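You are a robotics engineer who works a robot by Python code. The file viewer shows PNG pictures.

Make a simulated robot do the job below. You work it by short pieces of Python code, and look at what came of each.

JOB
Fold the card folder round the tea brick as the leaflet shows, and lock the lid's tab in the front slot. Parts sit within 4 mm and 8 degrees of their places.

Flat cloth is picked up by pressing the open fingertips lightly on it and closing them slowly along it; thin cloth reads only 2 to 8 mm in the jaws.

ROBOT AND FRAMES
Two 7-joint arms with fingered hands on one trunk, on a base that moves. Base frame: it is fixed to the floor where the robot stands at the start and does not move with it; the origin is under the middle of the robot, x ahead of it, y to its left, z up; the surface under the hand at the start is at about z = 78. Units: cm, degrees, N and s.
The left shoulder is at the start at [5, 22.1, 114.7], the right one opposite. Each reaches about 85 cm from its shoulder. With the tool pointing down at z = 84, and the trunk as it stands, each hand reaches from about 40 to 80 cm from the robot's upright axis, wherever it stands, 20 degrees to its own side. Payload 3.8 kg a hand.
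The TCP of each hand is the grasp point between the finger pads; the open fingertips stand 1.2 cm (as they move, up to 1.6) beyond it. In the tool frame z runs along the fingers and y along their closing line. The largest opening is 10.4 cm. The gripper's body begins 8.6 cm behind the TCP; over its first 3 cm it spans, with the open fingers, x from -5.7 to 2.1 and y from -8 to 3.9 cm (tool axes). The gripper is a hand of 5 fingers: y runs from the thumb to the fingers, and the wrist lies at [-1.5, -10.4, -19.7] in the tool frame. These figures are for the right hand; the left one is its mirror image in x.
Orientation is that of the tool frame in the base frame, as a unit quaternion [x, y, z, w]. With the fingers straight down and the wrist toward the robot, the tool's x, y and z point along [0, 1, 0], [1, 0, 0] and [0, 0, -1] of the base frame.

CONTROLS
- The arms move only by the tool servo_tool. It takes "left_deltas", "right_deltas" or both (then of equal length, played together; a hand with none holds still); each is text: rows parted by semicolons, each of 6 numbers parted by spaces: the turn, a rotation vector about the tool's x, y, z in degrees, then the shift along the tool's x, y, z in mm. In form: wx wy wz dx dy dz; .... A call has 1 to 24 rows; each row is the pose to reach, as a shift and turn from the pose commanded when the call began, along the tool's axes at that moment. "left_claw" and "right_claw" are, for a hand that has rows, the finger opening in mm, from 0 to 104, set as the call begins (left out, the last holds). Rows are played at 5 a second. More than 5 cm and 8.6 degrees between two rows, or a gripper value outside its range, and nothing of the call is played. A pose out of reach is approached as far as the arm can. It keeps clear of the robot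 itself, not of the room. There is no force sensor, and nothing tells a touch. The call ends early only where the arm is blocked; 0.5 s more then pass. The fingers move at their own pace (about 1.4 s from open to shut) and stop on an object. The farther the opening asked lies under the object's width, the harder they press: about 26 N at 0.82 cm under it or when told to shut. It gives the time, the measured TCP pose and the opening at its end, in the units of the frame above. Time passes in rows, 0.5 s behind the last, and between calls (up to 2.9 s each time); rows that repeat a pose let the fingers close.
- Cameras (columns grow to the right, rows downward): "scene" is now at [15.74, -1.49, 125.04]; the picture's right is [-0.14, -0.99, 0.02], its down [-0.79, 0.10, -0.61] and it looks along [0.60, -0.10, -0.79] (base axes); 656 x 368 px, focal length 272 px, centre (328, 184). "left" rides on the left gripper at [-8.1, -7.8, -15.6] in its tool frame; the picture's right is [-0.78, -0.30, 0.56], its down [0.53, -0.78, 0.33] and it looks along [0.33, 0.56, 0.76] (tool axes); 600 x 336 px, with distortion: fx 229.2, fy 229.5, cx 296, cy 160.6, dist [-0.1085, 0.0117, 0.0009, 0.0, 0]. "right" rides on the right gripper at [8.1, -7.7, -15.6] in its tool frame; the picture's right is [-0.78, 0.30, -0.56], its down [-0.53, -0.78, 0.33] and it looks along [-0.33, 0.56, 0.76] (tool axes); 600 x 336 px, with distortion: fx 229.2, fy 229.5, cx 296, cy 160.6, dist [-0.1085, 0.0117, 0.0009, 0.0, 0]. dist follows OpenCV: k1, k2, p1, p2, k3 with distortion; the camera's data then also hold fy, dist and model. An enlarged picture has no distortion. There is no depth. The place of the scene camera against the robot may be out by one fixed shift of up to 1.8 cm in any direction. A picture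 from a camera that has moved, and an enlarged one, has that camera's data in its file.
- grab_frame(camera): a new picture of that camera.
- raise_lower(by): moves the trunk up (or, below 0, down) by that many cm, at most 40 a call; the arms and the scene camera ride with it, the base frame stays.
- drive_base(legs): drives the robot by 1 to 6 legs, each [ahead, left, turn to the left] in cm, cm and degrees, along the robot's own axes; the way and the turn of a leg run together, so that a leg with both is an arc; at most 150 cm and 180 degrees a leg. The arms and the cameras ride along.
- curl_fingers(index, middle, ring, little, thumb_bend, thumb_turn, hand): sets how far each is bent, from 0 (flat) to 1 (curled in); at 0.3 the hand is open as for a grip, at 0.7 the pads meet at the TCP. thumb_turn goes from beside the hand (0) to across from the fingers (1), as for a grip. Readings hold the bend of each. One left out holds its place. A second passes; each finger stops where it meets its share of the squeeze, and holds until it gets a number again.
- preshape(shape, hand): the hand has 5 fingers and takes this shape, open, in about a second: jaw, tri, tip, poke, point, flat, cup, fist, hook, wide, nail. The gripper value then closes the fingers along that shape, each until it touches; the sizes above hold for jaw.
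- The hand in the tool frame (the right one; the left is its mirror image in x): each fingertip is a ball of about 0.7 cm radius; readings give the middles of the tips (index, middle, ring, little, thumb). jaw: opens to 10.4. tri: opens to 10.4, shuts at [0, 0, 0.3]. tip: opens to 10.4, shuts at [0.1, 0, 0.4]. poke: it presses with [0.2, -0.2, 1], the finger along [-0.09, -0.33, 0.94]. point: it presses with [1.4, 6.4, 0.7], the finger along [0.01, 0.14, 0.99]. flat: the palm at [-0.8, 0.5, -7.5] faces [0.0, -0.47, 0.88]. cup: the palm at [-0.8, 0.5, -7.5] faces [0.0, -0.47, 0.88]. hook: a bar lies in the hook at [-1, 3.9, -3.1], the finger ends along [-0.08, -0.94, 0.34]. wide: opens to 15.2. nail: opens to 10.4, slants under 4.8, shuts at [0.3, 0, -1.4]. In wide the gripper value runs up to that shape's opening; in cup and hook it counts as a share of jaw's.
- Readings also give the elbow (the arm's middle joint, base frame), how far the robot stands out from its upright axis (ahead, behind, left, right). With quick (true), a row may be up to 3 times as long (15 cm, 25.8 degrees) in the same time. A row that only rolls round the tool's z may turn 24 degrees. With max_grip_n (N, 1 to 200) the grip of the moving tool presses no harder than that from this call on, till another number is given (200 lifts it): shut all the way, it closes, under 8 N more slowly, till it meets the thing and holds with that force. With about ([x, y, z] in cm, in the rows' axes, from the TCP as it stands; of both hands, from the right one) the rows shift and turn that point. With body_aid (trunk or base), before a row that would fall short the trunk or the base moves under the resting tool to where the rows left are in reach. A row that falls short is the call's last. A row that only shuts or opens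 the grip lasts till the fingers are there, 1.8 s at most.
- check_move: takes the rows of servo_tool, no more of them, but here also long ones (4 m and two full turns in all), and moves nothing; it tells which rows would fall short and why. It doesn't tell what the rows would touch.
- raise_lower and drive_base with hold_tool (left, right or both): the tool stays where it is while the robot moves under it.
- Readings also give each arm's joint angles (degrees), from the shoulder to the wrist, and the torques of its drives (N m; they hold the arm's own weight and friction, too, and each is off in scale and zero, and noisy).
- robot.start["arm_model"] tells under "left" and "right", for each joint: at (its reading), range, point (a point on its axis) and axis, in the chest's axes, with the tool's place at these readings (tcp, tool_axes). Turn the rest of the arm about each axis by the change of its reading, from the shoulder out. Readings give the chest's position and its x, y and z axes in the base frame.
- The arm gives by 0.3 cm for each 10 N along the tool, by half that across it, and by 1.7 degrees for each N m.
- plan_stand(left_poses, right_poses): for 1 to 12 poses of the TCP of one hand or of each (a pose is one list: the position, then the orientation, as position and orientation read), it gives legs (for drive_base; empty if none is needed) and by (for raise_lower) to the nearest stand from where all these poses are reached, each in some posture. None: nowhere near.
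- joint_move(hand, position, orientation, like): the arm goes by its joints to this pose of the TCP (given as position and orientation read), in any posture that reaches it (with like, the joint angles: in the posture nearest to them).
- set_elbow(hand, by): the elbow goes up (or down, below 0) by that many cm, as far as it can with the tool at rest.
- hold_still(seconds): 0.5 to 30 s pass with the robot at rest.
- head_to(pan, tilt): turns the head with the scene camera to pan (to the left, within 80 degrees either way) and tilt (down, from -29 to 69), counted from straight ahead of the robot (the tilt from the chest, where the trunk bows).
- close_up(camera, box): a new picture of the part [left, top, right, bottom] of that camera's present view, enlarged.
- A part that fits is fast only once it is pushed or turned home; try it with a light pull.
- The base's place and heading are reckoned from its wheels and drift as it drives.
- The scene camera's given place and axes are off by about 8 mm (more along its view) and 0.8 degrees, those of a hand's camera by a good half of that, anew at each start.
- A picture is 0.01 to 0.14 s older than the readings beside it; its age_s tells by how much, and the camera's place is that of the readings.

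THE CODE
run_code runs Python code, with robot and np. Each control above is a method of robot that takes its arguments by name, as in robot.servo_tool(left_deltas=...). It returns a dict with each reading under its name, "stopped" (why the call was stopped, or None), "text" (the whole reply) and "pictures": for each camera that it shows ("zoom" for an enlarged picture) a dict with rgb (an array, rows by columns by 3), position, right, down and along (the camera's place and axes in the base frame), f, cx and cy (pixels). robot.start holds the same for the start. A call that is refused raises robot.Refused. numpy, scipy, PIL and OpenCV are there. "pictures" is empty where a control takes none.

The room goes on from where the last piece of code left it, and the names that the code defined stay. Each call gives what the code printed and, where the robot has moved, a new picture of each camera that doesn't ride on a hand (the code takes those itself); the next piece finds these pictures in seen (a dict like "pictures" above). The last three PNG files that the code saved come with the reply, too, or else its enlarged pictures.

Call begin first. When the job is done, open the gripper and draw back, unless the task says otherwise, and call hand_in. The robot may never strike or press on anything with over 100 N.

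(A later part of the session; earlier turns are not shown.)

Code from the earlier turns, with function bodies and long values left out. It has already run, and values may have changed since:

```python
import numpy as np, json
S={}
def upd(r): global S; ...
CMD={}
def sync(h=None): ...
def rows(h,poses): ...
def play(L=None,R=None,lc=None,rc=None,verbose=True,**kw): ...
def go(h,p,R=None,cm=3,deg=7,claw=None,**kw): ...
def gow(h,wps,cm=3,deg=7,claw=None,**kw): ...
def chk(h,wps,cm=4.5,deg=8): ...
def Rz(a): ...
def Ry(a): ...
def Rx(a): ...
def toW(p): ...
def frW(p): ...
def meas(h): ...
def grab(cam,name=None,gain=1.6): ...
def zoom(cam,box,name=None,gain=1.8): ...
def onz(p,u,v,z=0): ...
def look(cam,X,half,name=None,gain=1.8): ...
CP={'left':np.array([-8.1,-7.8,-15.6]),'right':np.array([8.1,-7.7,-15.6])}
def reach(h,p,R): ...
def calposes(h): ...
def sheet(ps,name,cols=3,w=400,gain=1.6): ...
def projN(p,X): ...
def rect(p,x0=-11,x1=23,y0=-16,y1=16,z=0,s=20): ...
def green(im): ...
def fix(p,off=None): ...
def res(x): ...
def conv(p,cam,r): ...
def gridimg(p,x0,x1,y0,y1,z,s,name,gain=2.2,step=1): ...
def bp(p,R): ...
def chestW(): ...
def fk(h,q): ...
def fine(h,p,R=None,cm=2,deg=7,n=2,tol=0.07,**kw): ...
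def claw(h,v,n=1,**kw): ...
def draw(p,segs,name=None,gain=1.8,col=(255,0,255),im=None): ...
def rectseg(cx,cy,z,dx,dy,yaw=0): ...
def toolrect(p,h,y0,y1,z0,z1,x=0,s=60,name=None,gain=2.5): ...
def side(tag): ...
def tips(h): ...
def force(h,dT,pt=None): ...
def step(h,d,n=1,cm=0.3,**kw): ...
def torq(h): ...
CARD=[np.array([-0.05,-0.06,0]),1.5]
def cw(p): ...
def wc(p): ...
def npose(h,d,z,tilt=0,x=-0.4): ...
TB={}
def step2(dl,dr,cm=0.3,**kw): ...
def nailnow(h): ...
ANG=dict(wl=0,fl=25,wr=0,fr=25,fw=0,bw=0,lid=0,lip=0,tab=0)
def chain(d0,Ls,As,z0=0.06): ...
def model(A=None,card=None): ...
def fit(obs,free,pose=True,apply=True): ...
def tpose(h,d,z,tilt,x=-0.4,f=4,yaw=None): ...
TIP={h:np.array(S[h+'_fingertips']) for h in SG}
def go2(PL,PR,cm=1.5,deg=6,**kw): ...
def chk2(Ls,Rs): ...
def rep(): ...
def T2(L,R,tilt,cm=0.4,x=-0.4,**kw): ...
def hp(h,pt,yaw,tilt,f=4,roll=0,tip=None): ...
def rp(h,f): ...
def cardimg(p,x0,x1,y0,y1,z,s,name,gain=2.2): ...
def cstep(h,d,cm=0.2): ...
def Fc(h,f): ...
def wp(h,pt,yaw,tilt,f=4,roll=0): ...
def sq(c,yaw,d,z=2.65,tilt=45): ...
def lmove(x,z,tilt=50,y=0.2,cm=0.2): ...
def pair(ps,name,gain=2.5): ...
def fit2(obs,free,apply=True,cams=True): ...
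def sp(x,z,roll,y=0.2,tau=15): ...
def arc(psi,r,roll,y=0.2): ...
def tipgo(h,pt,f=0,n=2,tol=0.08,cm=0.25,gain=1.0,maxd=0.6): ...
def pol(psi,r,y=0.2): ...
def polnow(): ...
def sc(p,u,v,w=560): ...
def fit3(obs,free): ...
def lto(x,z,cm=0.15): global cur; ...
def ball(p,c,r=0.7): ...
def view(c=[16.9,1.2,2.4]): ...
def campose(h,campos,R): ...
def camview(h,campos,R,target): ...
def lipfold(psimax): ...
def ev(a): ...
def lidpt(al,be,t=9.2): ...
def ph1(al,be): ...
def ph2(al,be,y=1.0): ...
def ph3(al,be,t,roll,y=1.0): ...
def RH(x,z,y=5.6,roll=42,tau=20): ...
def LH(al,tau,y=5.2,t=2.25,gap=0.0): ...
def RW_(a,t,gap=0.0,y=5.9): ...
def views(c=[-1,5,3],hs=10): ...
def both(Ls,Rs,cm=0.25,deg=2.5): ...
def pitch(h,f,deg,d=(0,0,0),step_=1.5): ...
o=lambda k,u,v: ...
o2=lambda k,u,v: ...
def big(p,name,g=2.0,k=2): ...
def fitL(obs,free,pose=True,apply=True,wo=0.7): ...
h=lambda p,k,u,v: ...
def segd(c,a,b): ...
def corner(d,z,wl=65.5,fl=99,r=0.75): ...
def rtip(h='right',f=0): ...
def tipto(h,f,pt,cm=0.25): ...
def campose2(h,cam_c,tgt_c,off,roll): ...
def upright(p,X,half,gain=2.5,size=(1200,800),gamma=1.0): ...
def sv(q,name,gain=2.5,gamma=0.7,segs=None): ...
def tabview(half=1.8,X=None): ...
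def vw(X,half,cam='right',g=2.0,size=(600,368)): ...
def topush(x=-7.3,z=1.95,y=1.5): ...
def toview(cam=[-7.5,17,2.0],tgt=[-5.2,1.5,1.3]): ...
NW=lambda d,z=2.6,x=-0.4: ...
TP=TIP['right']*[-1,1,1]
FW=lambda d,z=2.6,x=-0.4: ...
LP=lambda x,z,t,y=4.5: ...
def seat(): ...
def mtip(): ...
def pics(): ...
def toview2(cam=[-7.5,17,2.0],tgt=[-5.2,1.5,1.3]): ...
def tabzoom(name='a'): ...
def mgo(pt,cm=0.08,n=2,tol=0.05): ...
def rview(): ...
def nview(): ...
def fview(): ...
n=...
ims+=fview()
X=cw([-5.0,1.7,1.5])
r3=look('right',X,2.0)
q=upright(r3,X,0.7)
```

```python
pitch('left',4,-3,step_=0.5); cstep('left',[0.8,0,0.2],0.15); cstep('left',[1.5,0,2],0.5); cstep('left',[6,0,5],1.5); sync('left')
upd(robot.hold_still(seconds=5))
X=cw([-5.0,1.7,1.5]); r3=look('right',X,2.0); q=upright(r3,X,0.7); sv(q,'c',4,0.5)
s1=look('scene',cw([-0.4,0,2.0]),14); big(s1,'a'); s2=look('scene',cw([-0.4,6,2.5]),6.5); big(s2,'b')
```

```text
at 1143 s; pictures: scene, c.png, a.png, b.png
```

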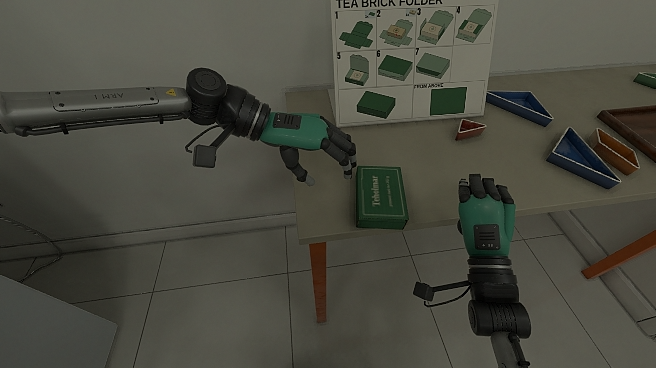

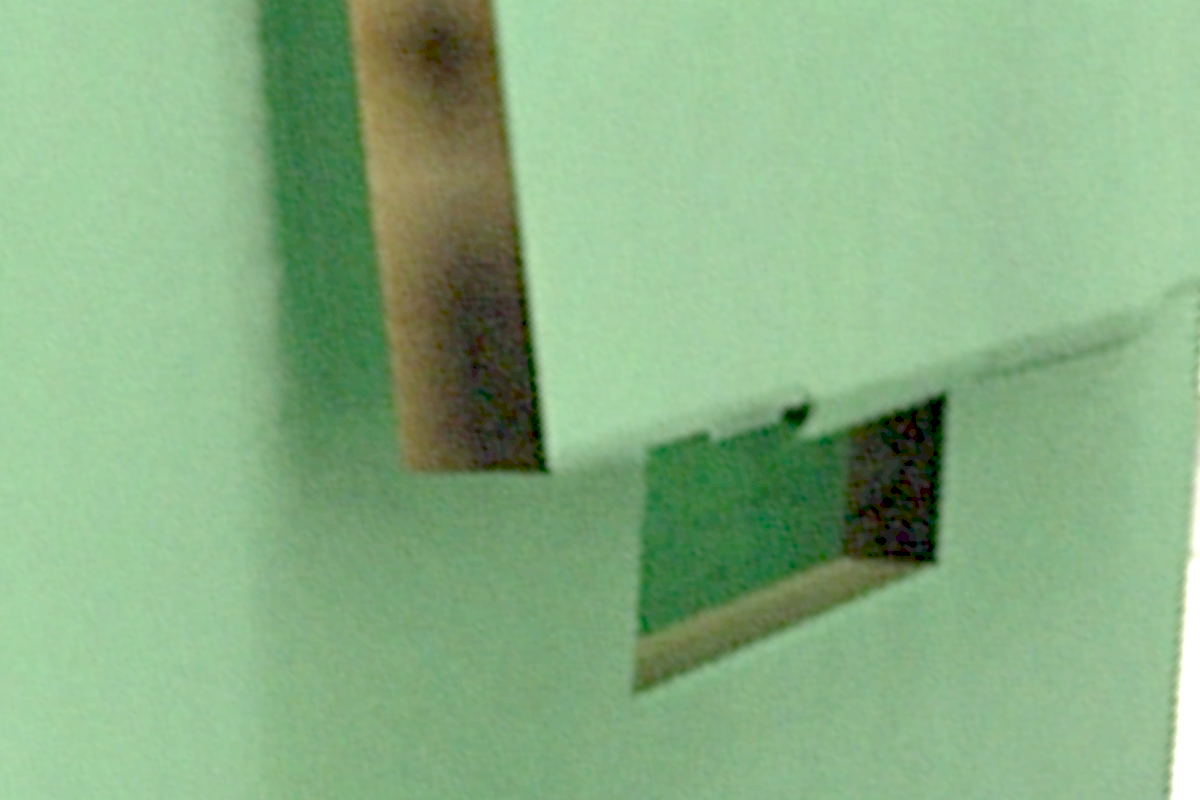

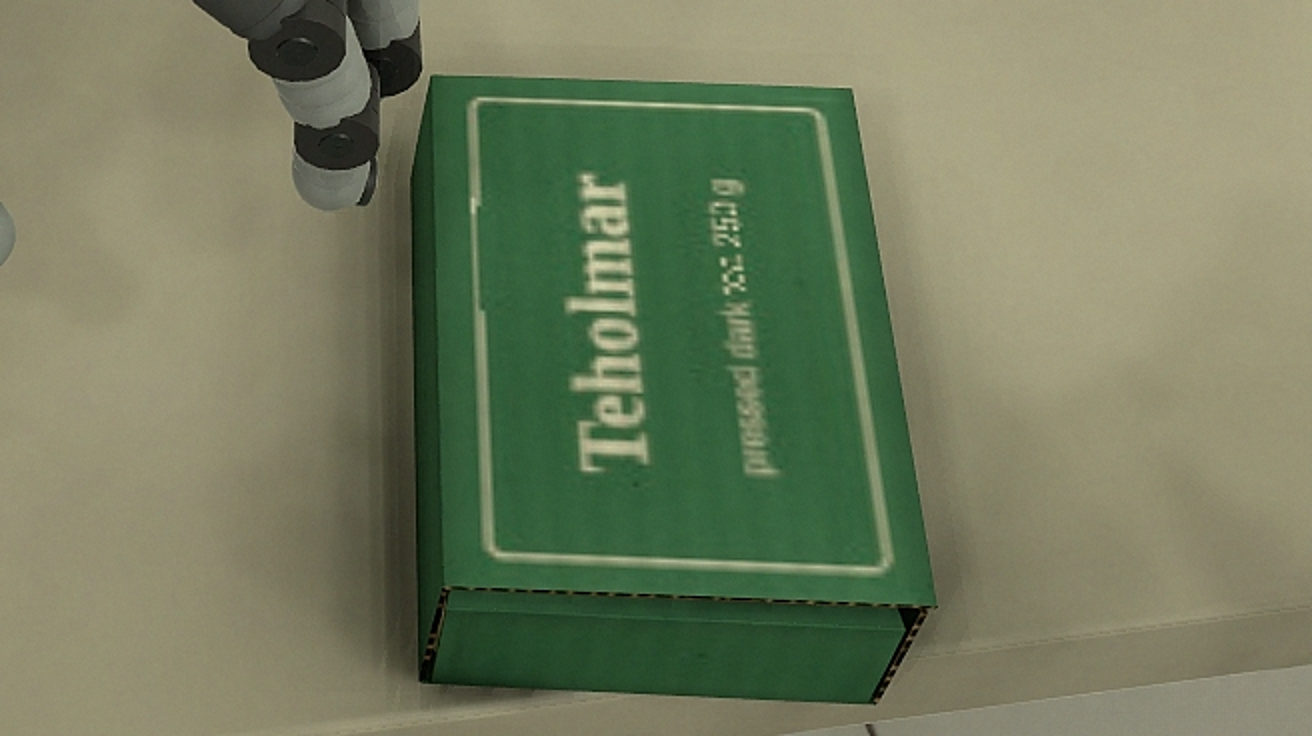

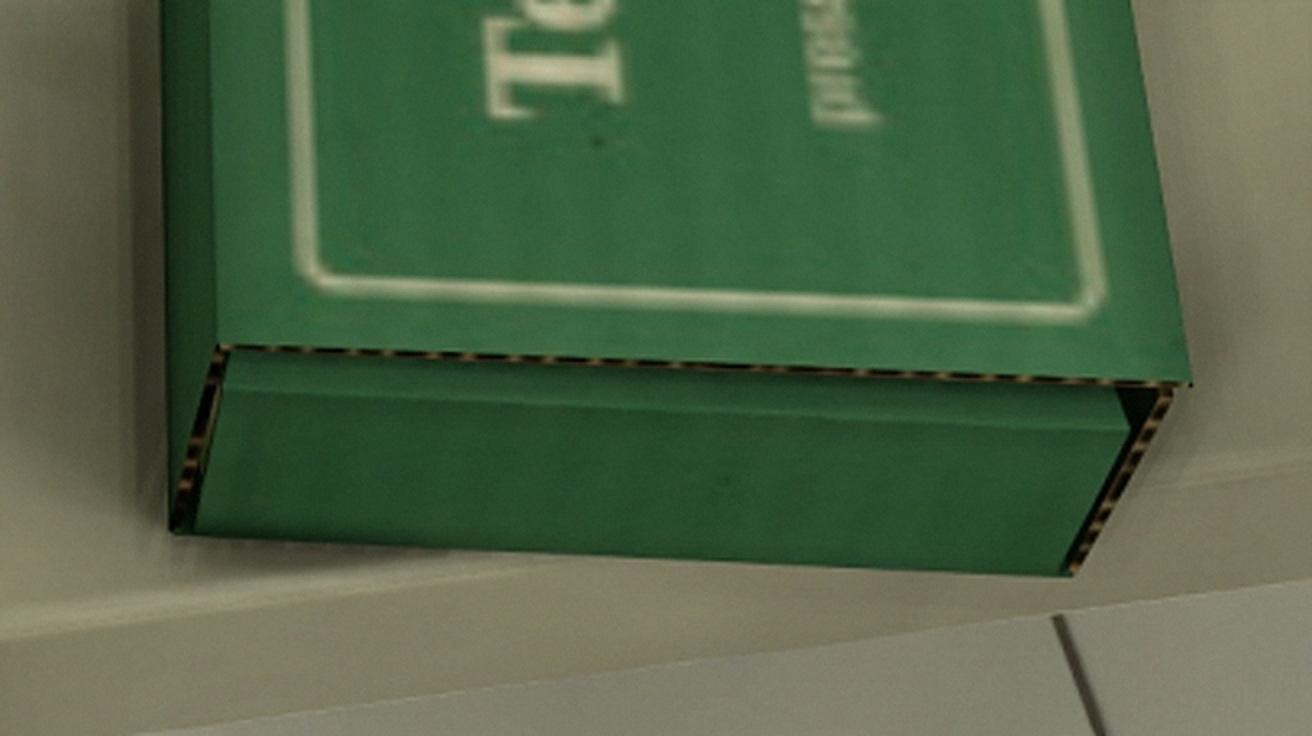

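```python
obs=[h(s1,'Br1',432,76),h(s1,'Br2',851,89),h(s1,'Br0',411,177),h(s1,'Bl1',445,589),h(s1,'Bl2',935,607),h(s1,'Bl0',421,681),h(s1,'fl0',876,702),
 h(s2,'Bl0',171,530),h(s2,'Bl1',221,346),h(s2,'Bl2',1191,385),h(s2,'lb1',224,385),h(s2,'lb0',195,533),h(s2,'lf1',1130,430),h(s2,'lf0',1059,575),h(s2,('fl0','fwl'),1166,395),h(s2,'fl0',1074,574)]
fitL(obs,['wl','fw','bw','lid'])
upd(robot.preshape(shape='poke',hand='left')); upd(robot.hold_still(seconds=2.0)); sync('left')
TIP['left']=TP.copy(); print(S['left_fingertips'][0])
C0=[CARD[0].copy(),CARD[1]]; O1=np.array([1.0,-0.3,0])
def TU(t,gap=0.0,z=2.3):
    o=C0[0]+(O1-C0[0])*min(1,t*2.5); y=C0[1]*(1-t); T=lambda p:o+Rz(y).apply(np.array(p,float))
    return wp('left',T([2.6,7.68+gap,z]),-40-25*t,44,f=0), wp('right',T([-3.4,-7.62-gap,z]),80-15*t,30+12*t,f=0,roll=24-18*t),(o,y)
for t in (0,0.33,0.66,1):
    L,R_,(o,y)=TU(t); n=Rz(y).apply([0,1,0]); inv=lambda X:np.round(Rz(-y).apply(X-o),1)
    print(t,'slant L %.0f R %.0f'%(np.degrees(np.arcsin(-L[1].apply([0.09,-0.33,0.94])@n)),np.degrees(np.arcsin(R_[1].apply([-0.09,-0.33,0.94])@n))),
      'thumbIP',inv(L[0]+L[1].apply([-1.5,-3.5,-4])),inv(R_[0]+R_[1].apply([1.5,-3.5,-4])),'camW',np.round(L[0]+L[1].apply(CP['left']),0),np.round(R_[0]+R_[1].apply(CP['right']),0),'wristR',np.round(R_[0]+R_[1].apply([-1.5,-10.4,-19.7]),0))
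print(chk('left',[TU(0,1.5,10)[0]]+[TU(t)[0] for t in np.linspace(0,1,7)])['text'][:200])
print(chk('right',[TU(0,1.5,10)[1]]+[TU(t)[1] for t in np.linspace(0,1,7)])['text'][:200])
```

```text
card [array([-1.24, -0.61,  0.  ]), np.float64(87.34922853956557)] {'wl': 84.6, 'fw': 86.8, 'bw': 92.4, 'lid': 86.9} off [-0.03 -0.04  0.01 -0.04] 
res [ 0.02 -0.02 -0.04  0.01  0.05  0.03  0.02 -0.03 -0.02 -0.02  0.03  0.02 -0.05  0.03  0.09  0.03  0.05  0.   -0.02 -0.02  0.01  0.01 -0.    0.
 -0.02 -0.01 -0.08 -0.01 -0.   -0.04  0.01]
[-0.24, 0.06, 0.27]
0 slant L 23 R 16 thumbIP [ 5.  12.8  3. ] [-8.6 -7.6  4.4] camW [-27.   7.   8.] [  3. -19.  14.] wristR [ 13. -24.  12.]
0.33 slant L 25 R 15 thumbIP [ 3.  13.3  3. ] [-8.5 -9.3  4.1] camW [-21.  13.   8.] [ -1. -22.  13.] wristR [  8. -28.  12.]
0.66 slant L 24 R 17 thumbIP [ 1.  13.1  3. ] [ -7.7 -11.    3.7] camW [-16.  17.   8.] [ -8. -23.  11.] wristR [  1. -29.  11.]
1 slant L 20 R 21 thumbIP [-0.8 12.1  3. ] [ -6.4 -12.3   3.3] camW [-10.  19.   8.] [-15. -21.  10.] wristR [ -8. -28.  10.]
every row is in reach
left fingertips at the last pose, as now bent (base frame): [[58.3, 17.5, 80.2], [58.6, 21.4, 83.5], [60.0, 22.5, 83.8], [61.0, 23.3, 84.2], [57.2, 20.6, 83.1]]
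right hand would fall short: row 1, 2, 3 (row 1: the arm is stretched; short by 0.8 cm and 5.0 degrees; another posture of the arm reaches the last pose; with body_aid the robot looks for a place from
at 1146 s; pictures: scene
```

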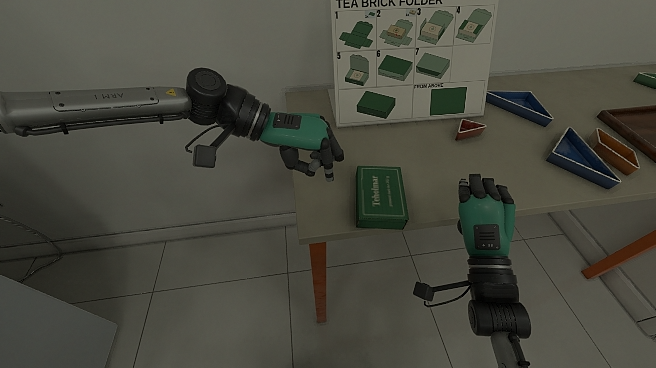

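```python
def TU(t,gap=0.0,z=2.3):
    o=C0[0]+(O1-C0[0])*min(1,t*2.5); y=C0[1]*(1-t); T=lambda p:o+Rz(y).apply(np.array(p,float))
    return wp('left',T([2.6,7.66+gap,z]),-40-25*t,38,f=0), wp('right',T([-3.4,-7.62-gap,z]),45+10*t,10+22*t,f=0,roll=20-4*t),(o,y)
for t in (0,0.33,0.66,1):
    L,R_,(o,y)=TU(t); n=Rz(y).apply([0,1,0]); inv=lambda X:np.round(Rz(-y).apply(X-o),1)
    print(t,'slant L %.0f R %.0f'%(np.degrees(np.arcsin(-L[1].apply([0.09,-0.33,0.94])@n)),np.degrees(np.arcsin(R_[1].apply([-0.09,-0.33,0.94])@n))),
      'thumbIP',inv(L[0]+L[1].apply([-1.5,-3.5,-4])),inv(R_[0]+R_[1].apply([1.5,-3.5,-4])),'little',inv(R_[0]+R_[1].apply(TIP['right'][3])),'camW',np.round(L[0]+L[1].apply(CP['left']),0),np.round(R_[0]+R_[1].apply(CP['right']),0),'wristR',np.round(R_[0]+R_[1].apply([-1.5,-10.4,-19.7]),0))
print(chk('left',[TU(0,1.5,10)[0]]+[TU(t)[0] for t in np.linspace(0,1,7)])['text'][:100])
print(chk('right',[TU(0,1.2,8)[1]]+[TU(t)[1] for t in np.linspace(0,1,7)])['text'][:200])
```

```text
0 slant L 18 R 17 thumbIP [ 4.9 12.7  3.6] [-6.7 -5.1  6.1] little [ -8.5 -11.    6.7] camW [-26.   7.  10.] [ -3. -11.  18.] wristR [  3. -20.  18.]
0.33 slant L 19 R 13 thumbIP [ 3.  13.2  3.6] [-8.  -7.   5.5] little [ -6.5 -13.    6.6] camW [-21.  13.  10.] [ -5. -15.  17.] wristR [  1. -24.  17.]
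0.66 slant L 18 R 12 thumbIP [ 1.1 12.9  3.6] [-8.  -9.6  4.9] little [ -3.8 -13.9   6.4] camW [-16.  17.  10.] [ -9. -18.  15.] wristR [ -3. -27.  15.]
1 slant L 15 R 16 thumbIP [-0.8 12.   3.6] [ -6.4 -12.    4.3] little [ -0.7 -13.5   6.1] camW [-10.  18.  10.] [-14. -19.  13.] wristR [ -7. -27.  13.]
every row is in reach
left fingertips at the last pose, as now bent (base frame): [[58.3, 17.4, 80.2
every row is in reach
right fingertips at the last pose, as now bent (base frame): [[49.0, 3.9, 80.3], [48.5, 0.2, 83.8], [49.4, -1.4, 84.0], [50.1, -2.5, 84.1], [47.5, 1.6, 83.8]]
at 1146 s; pictures: scene
```

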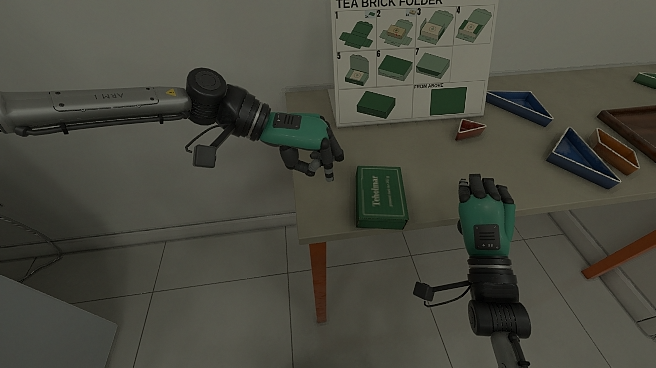

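```python
go('left',*TU(0,2.5,11)[0],cm=2,deg=6); go('left',*TU(0,1.3,4)[0],cm=1.5,verbose=False); fine('left',*TU(0,0.9)[0],cm=0.6)
go('right',*RH(-13,11,2,38,20),cm=2.5,deg=7,verbose=False); go('right',*TU(0,1.4,10)[1],cm=2,deg=6); go('right',*TU(0,1.2,4.5)[1],cm=1.2,verbose=False); fine('right',*TU(0,0.9)[1],cm=0.6)
TB['left']=torq('left'); TB['right']=torq('right'); rp('left',0); rp('right',0)
pair([look('scene',cw([-0.4,0,3]),19),look('left',cw([1,7,2.5]),6),look('right',cw([-3,-7,2.5]),6)],'a',2.0)
```

```text
left at [-11.28   3.02  11.13] err [-0.09  0.22 -0.14] rot 0.4 open 0.0
left at [-9.7   2.88  2.59] err [-0.11  0.16  0.02] rot 0.1 open 0.0
right at [ 7.8  -4.58 10.16] err [-0.1   0.12 -0.03] rot 0.3 open 0.0
right at [ 7.37 -4.66  2.38] err [-0.03  0.01 -0.11] rot 0.3 open 0.0
l tip [2.75 8.59 2.41] F [0. 0. 0.] | r tip [-3.38 -8.64  2.2 ] F [0. 0. 0.] |
at 1160 s; pictures: scene, a.png
```

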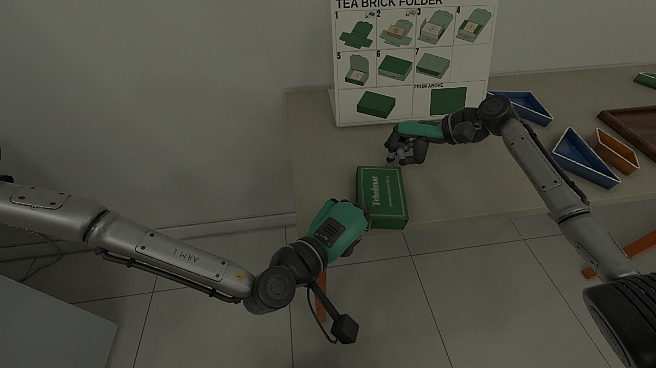

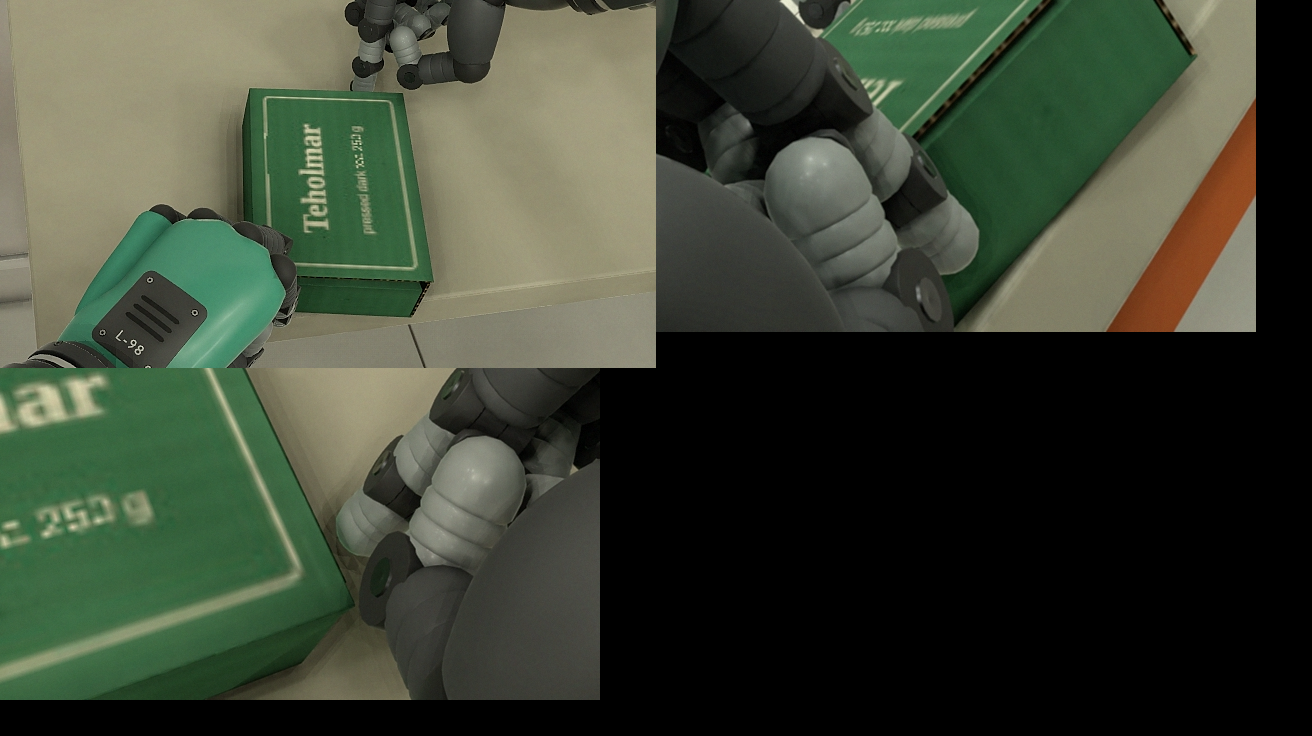

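```python
L,R_,_=TU(0,0.05); go2(L,R_,cm=0.15,verbose=False); rp('left',0); rp('right',0); print()
def turn(t0,t1,n):
    ts=np.linspace(t0,t1,n+1)[1:]; play(L=[TU(t,0.03)[0] for t in ts],R=[TU(t,0.03)[1] for t in ts],verbose=False)
    o,y=TU(t1)[2]; CARD[0],CARD[1]=o,y; rp('left',0); rp('right',0); print()
    p=look('scene',cw([-0.4,0,2]),16); return draw(p,model()[1],gain=2.0)
ims=[turn(0,0.15,12),turn(0.15,0.33,12)]; pair(ims,'a')
```

```text
l tip [2.61 7.78 2.09] F [2.4 2.7 2.2] | r tip [-3.44 -7.9   2.26] F [ 0.6  0.  -0.5] | 
l tip [2.71 7.78 2.23] F [-0.8  1.2  0.3] | r tip [-3.5  -7.68  2.23] F [ 1.3 -0.1 -0.7] | 
l tip [2.62 7.53 2.32] F [0.7 5.4 2.4] | r tip [-3.26 -7.64  2.22] F [ 1.7 -0.8 -1.5] |
at 1168 s; pictures: scene, a.png
```

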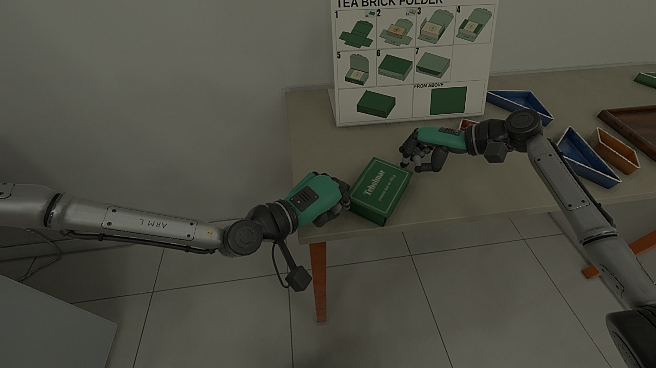

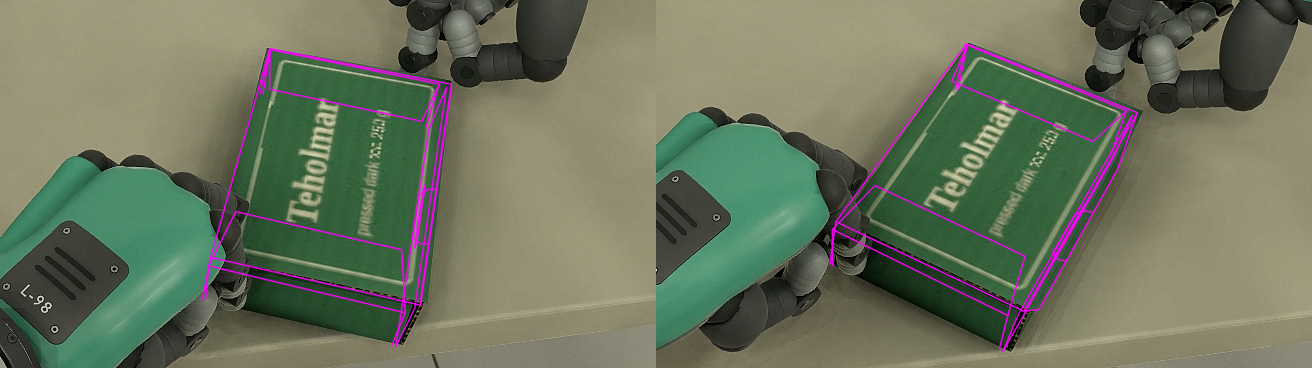

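```python
ims=[turn(0.33,0.55,14),turn(0.55,0.78,14),turn(0.78,1.0,14)]; pair(ims,'a')
```

```text
l tip [2.86 7.48 2.4 ] F [-2.4  4.5  1.8] | r tip [-3.1  -7.64  2.23] F [ 2.  -0.4 -1.1] | 
l tip [2.64 7.44 2.28] F [ 2.8 -4.1 -5.6] | r tip [-3.25 -7.63  2.21] F [ 2.1  0.4 -0.7] | 
l tip [2.85 7.53 2.28] F [ 3.1 -0.2 -5.6] | r tip [-3.35 -7.76  2.25] F [ 2.8  2.1 -1.1] |
at 1179 s; pictures: scene, a.png
```

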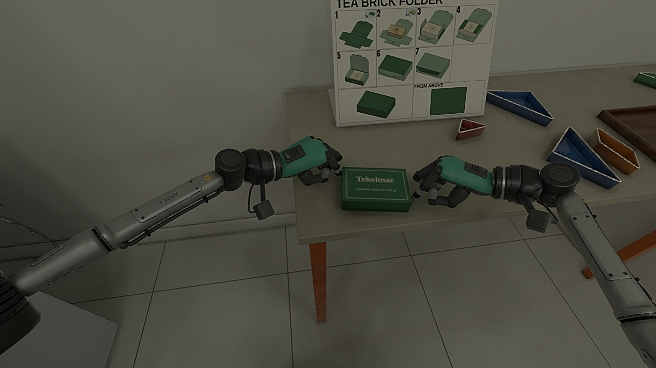

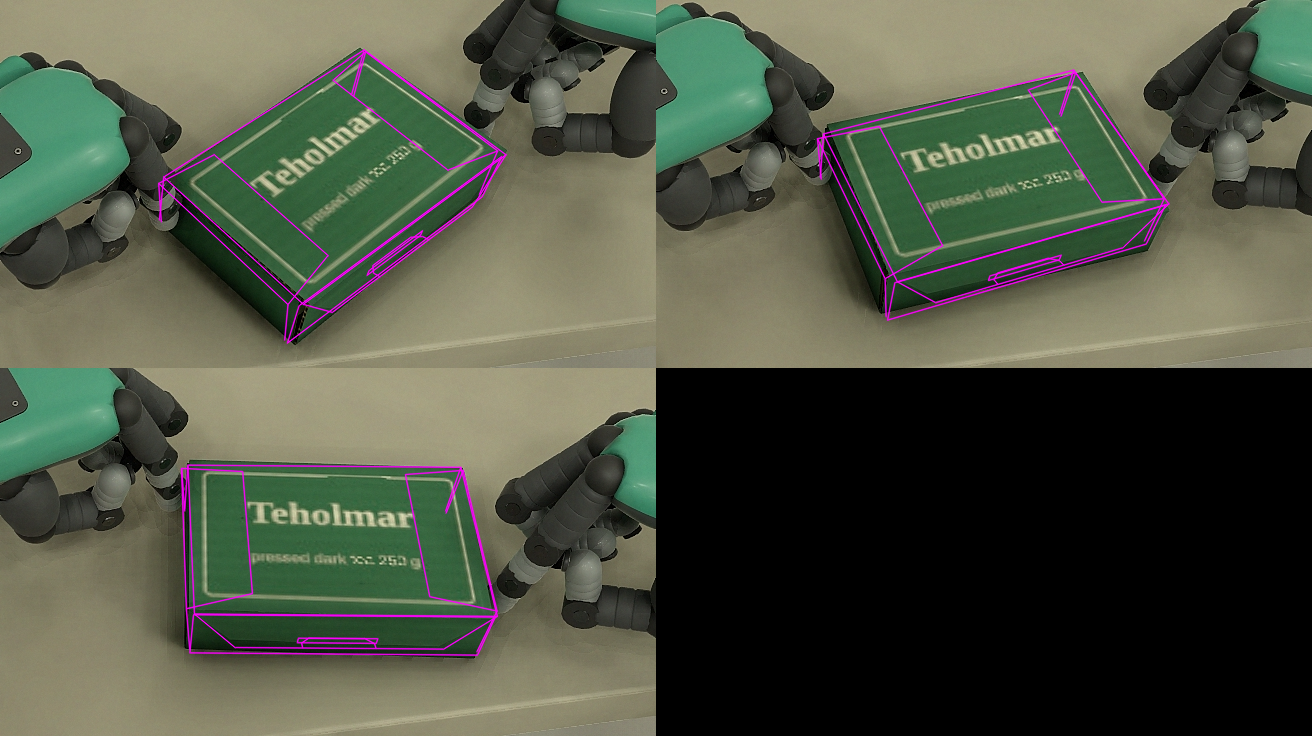

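```python
L,R_,_=TU(1,1.3); go2(L,R_,cm=0.25,verbose=False); L,R_,_=TU(1,3.5,3.0); go2(L,R_,cm=0.8,verbose=False); sync('left'); sync('right')
s1=look('scene',cw([-0.4,0,2.0]),10.5); big(s1,'a',2.3)
s2=look('scene',cw([-4.9,6.2,1.8]),3.5); s3=look('scene',cw([-4.9,-6.2,1.8]),3.5); s4=look('scene',cw([-5,0,1.5]),4)
pair([s2,s3,s4],'b',3.0)
```

```text
at 1181 s; pictures: scene, a.png, b.png
```

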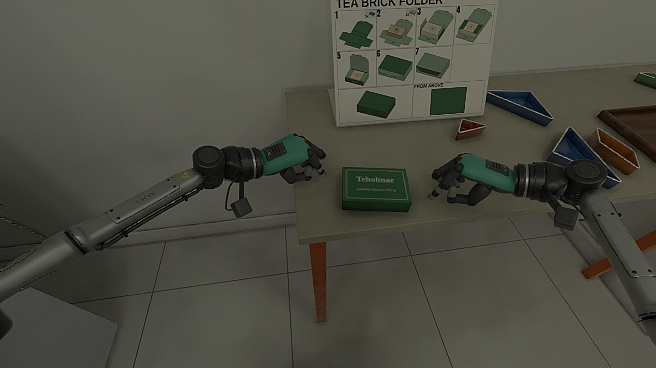

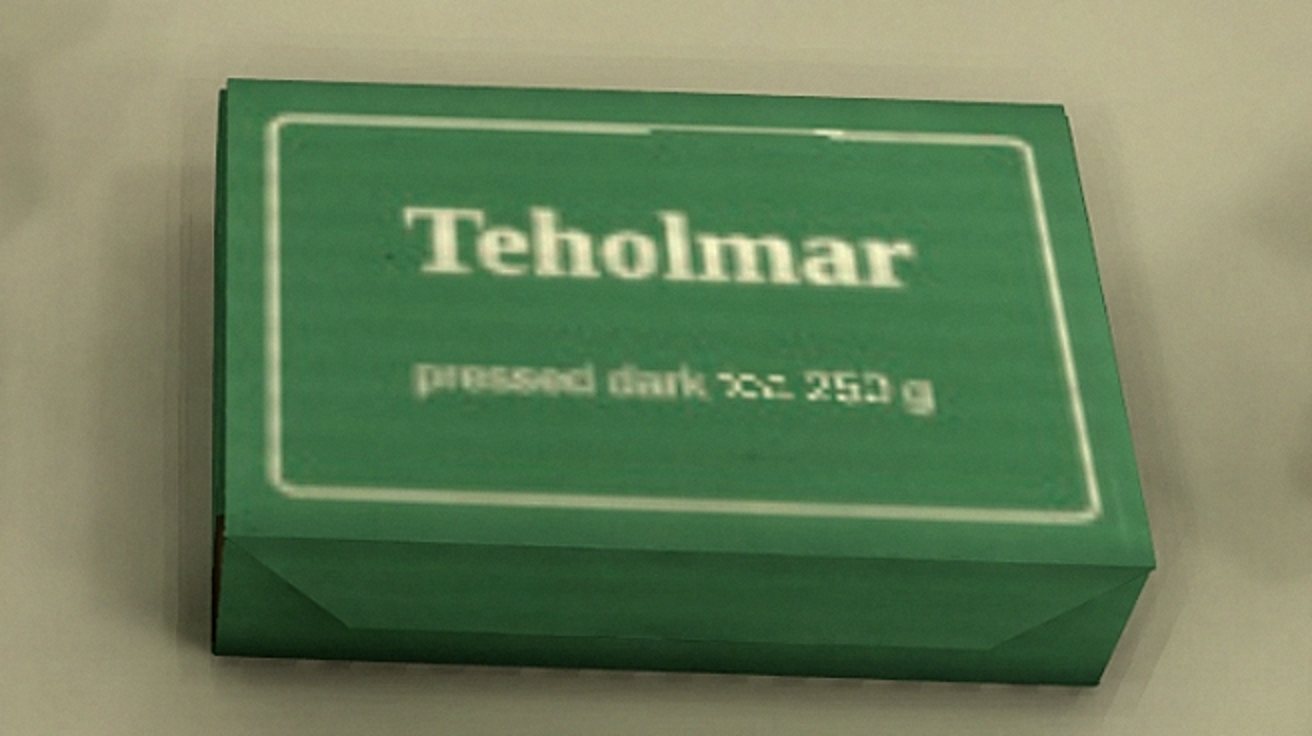

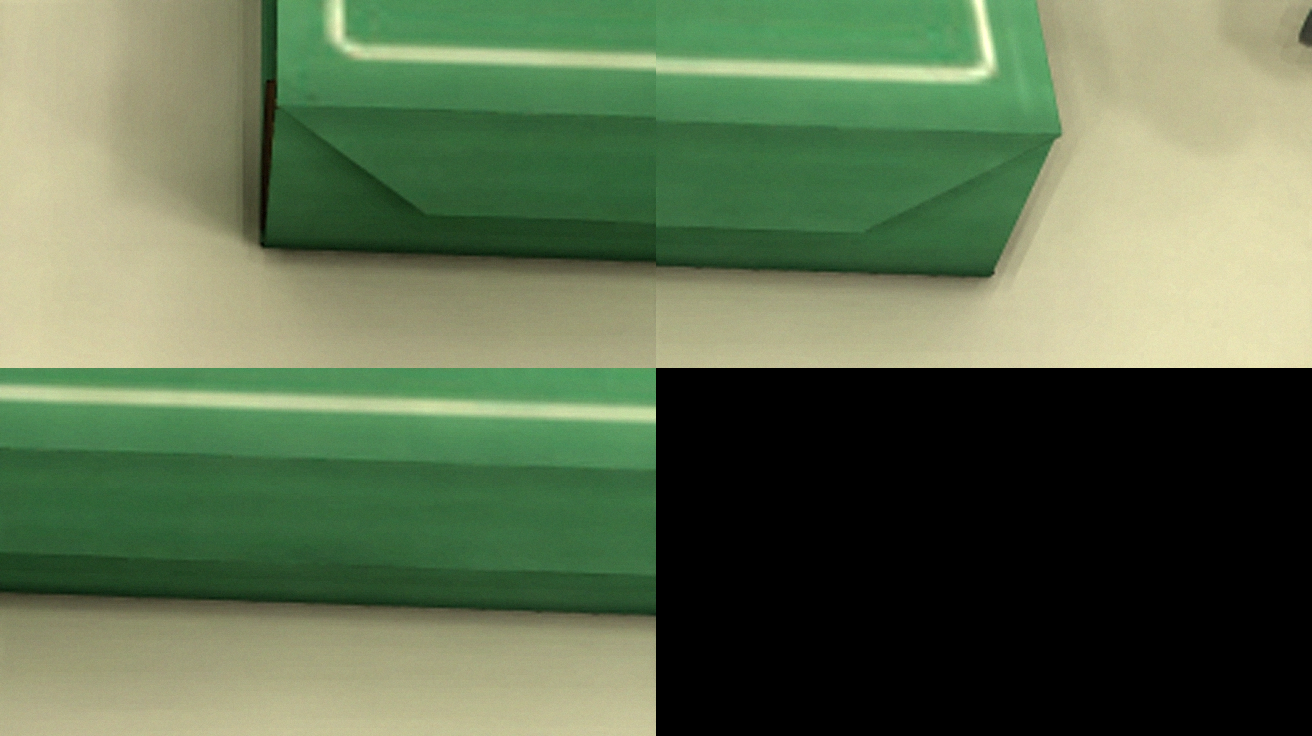

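```python
obs=[h(s1,'Bl1',229,78),h(s1,'Br1',1064,104),h(s1,'Bl2',225,535),h(s1,'Br2',1155,568),h(s1,'fl0',216,654),h(s1,'fr0',1098,685),h(s1,'lb1',221,90),h(s1,'lf1',219,516),h(s1,'rb1',1068,116),h(s1,'Bl3',348,627),h(s1,'Br3',991,649)]
ANG['lip']=93; fitL(obs,['wl','wr'])
for cam in ([-17,-9,1.8],[-19,-4,1.6],[-16,-11,2.0]):
  for roll in (35,50):
    P,R=campose2('right',np.array(cam,float),[-5,0,1.3],38,roll); r=chk('right',[(P,R)])
    print(cam,roll,'tcp',np.round(wc(P),1),'thumbIP',np.round(wc(P+R.apply([1.5,-3.5,-4])),1),'thumbbase',np.round(wc(P+R.apply([1.5,-5,-11])),1),'wrist',np.round(wc(P+R.apply([-1.5,-10.4,-19.7])),1),r['text'][:60].replace('\n',' '))
```

```text
card [array([ 0.96, -0.31,  0.  ]), np.float64(-1.9108285271211198)] {'wl': 88.3, 'wr': 88.2} off [-0.   -0.07] 
res [-0.02  0.07  0.01  0.09  0.04 -0.02  0.02 -0.03 -0.01 -0.01 -0.02 -0.01  0.    0.02 -0.    0.02 -0.    0.05  0.04 -0.08 -0.05 -0.07]
[-17, -9, 1.8] 35 tcp [ 1.  -7.9  8.3] thumbIP [-3.5 -9.2  5.4] thumbbase [-10.  -12.1   5.5] wrist [-17.3 -19.7   3.3] every row is in reach right fingertips at the last pose, as 
[-17, -9, 1.8] 50 tcp [-0.2 -6.1 10.6] thumbIP [-4.2 -8.2  7.4] thumbbase [-10.7 -11.1   7.1] wrist [-17.6 -19.1   5.4] every row is in reach right fingertips at the last pose, as 
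[-19, -4, 1.6] 35 tcp [-1.8 -9.4  8.2] thumbIP [-6.5 -9.1  5.3] thumbbase [-13.7  -9.4   5.3] wrist [-23.1 -13.9   3. ] every row is in reach right fingertips at the last pose, as 
[-19, -4, 1.6] 50 tcp [-2.4 -7.4 10.6] thumbIP [-6.8 -7.8  7.3] thumbbase [-14.   -8.3   6.9] wrist [-23.2 -13.3   5.1] every row is in reach right fingertips at the last pose, as 
[-16, -11, 2.0] 35 tcp [ 1.8 -7.3  8.3] thumbIP [-2.5 -9.3  5.5] thumbbase [ -8.6 -13.1   5.6] wrist [-14.7 -21.6   3.6] every row is in reach right fingertips at the last pose, as 
[-16, -11, 2.0] 50 tcp [ 0.3 -5.7 10.6] thumbIP [-3.4 -8.3  7.5] thumbbase [ -9.4 -12.2   7.2] wrist [-15.1 -21.1   5.7] every row is in reach right fingertips at the last pose, as
at 1181 s; pictures: scene
```

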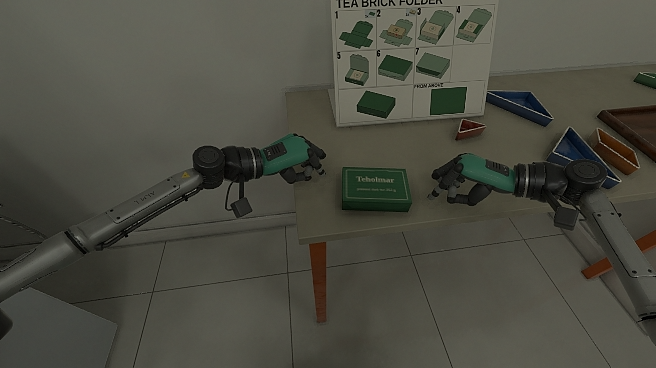

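```python
step('left',[-1,3,8],cm=2); step('left',[-6,6,4],cm=2.5)
step('right',[0,-1,9],cm=2)
P,R=campose2('right',np.array([-17,-9,1.4]),[-5,0,1.3],38,50)
go('right',P+[-3,-3,5],R,cm=2,deg=6,verbose=False); go('right',P,R,cm=1.2)
X=cw([-5.0,0,1.7]); r3=look('right',X,9.5); q=upright(r3,X,7.5,size=(1200,600)); sv(q,'a',2.2,0.7)
X=cw([-5.0,0,1.3]); r4=look('right',X,3.0); q4=upright(r4,X,2.2,size=(1200,600)); sv(q4,'b',3.5,0.5); print(wc(q['position']))
```

```text
right at [ 0.41 -6.48 10.52] err [ 0.03  0.08 -0.07] rot 0.4 open 0.0
[-17.03  -8.66   1.35]
at 1190 s; pictures: scene, a.png, b.png
```

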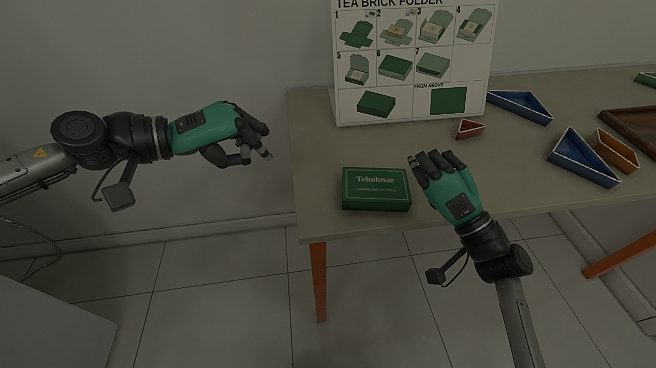

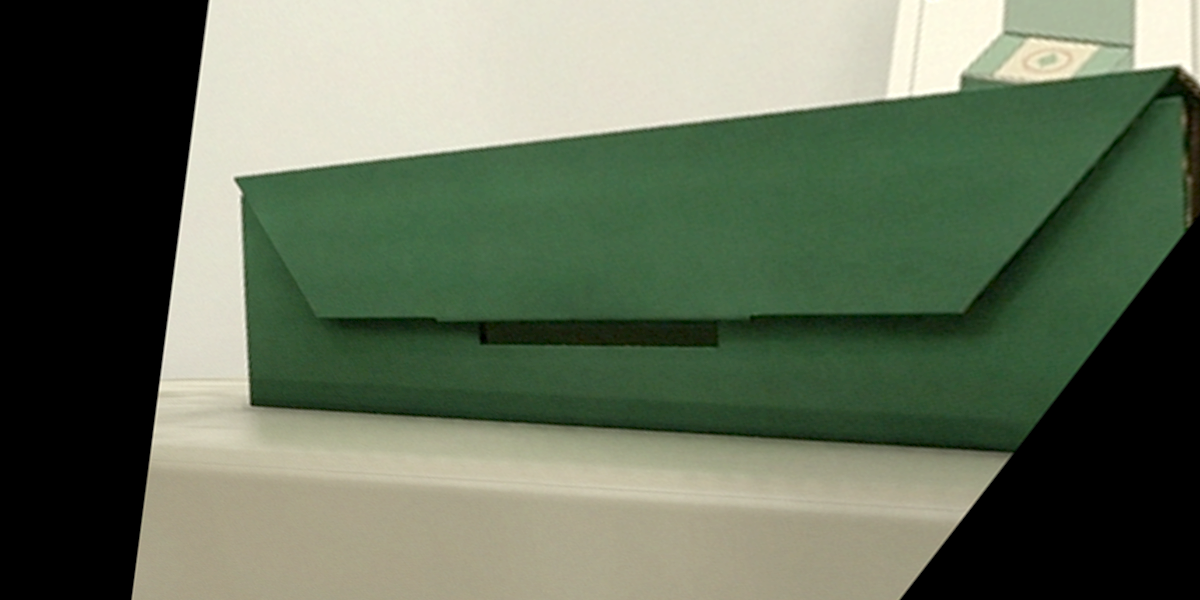

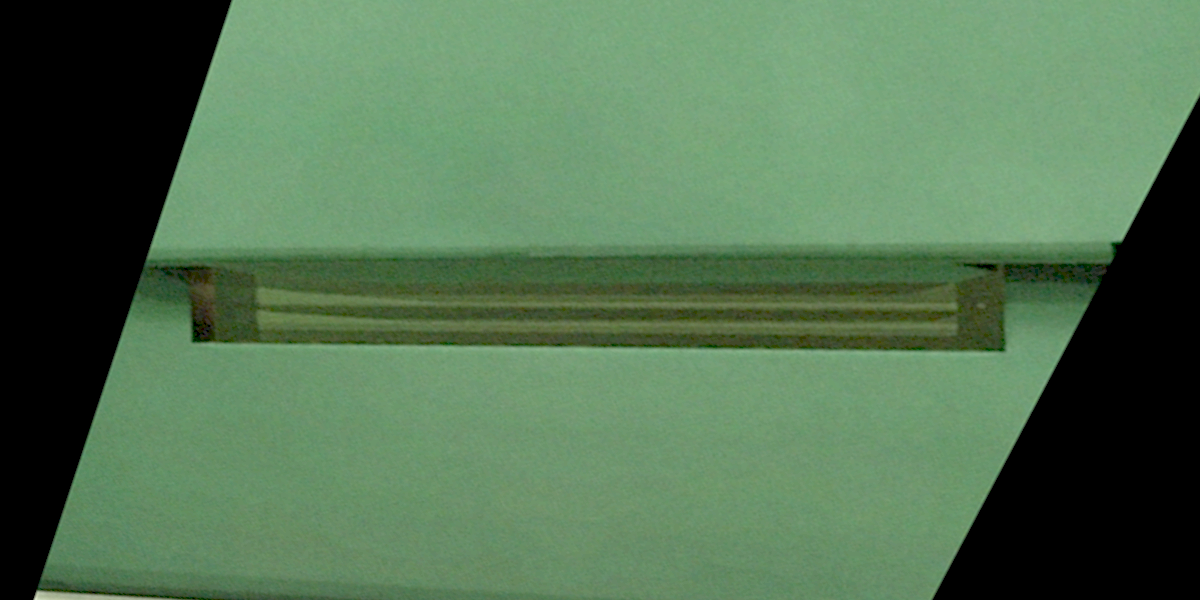

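```python
def onx(p,u,v,x):
    d=p['along']+p['right']*(u-p['cx'])/p['f']+p['down']*(v-p['cy'])/p['f']; o=wc(p['position']); d=Rz(-CARD[1]).apply(d); return np.round(o+d*(x-o[0])/d[0],2)
for n,u,v,x in (('lipL',318,317,-5.2),('lipR',966,313,-5.2),('rootL',437,320,-5.2),('rootR',751,318,-5.2),('slotL',480,344,-4.98),('slotR',718,346,-4.98),('wallL0',251,405,-4.92),('lidL',235,178,-5.25),('lidR',1176,68,-5.25)): print(n,onx(q,u,v,x))
ims=[]
for y in (1.9,-1.9):
    X=cw([-5.0,y,1.3]); qq=upright(look('right',X,1.8),X,1.0,size=(656,368)); ims.append((255*np.clip(qq['rgb']*4.0/255,0,1)**0.5).astype(np.uint8))
pair(ims,'a')
```

```text
lipL [-5.2   5.01  1.51]
lipR [-5.2  -4.68  1.5 ]
rootL [-5.2   2.6   1.46]
rootR [-5.2  -2.24  1.46]
slotL [-4.98  2.01  1.13]
slotR [-4.98 -1.68  1.14]
wallL0 [-4.92  6.91  0.12]
lidL [-5.25  6.92  3.72]
lidR [-5.25 -6.64  3.72]
at 1190 s; pictures: a.png
```

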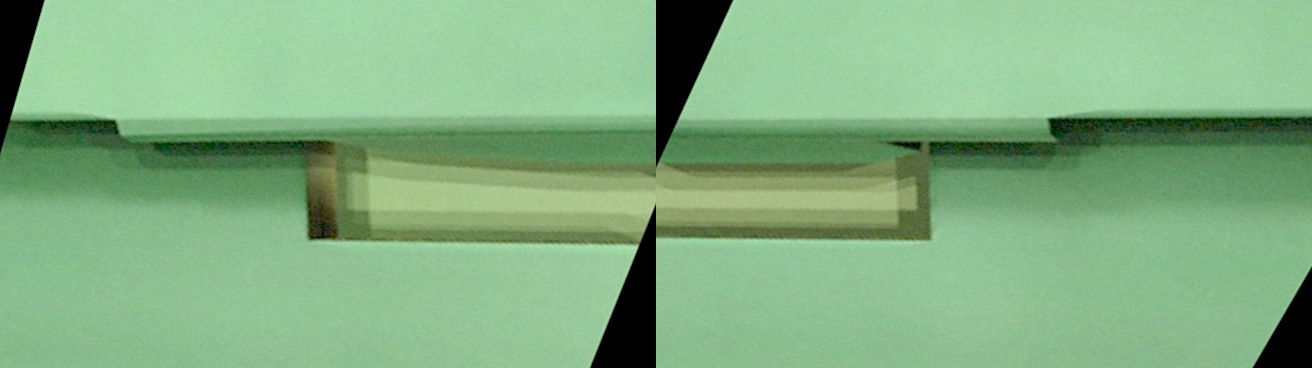

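```python
def slotimg():
    X=cw([-5.0,0,1.3]); qq=upright(look('right',X,3.6),X,2.8,size=(656,368)); return (255*np.clip(qq['rgb']*3.5/255,0,1)**0.5).astype(np.uint8)
a=slotimg(); upd(robot.hold_still(seconds=30)); b=slotimg(); pair([a,b],'a')
step('right',[-2,-4,7],cm=1.5); go('right',*wp('right',[-12,-20,20],20,55,f=0),cm=2.5,deg=7)
go('left',*wp('left',[-12,22,20],-35,50,f=0),cm=2.5,deg=7)
upd(robot.preshape(shape='jaw',hand='left')); upd(robot.preshape(shape='jaw',hand='right')); upd(robot.hold_still(seconds=2))
sync('left'); sync('right'); play(L=[CMD['left']]*6,R=[CMD['right']]*6,lc=104,rc=104)
s1=look('scene',cw([-0.4,0,2.0]),10.5); big(s1,'b',2.3)
g=grab('scene'); big(g,'c',1.8)
```

```text
right at [-12.12 -20.26  20.2 ] err [-0.01  0.11 -0.01] rot 0.5 open 0.0
left at [-10.17  21.64  19.25] err [ 1.83 -0.74 -0.98] rot 6.6 open 0.0
left at [-10.16  21.67  19.2 ] err [0.01 0.   0.  ] rot 0.0 open 10.38
right at [-12.14 -20.25  20.19] err [0. 0. 0.] rot 0.0 open 10.31
at 1231 s; pictures: scene, a.png, b.png, c.png
```

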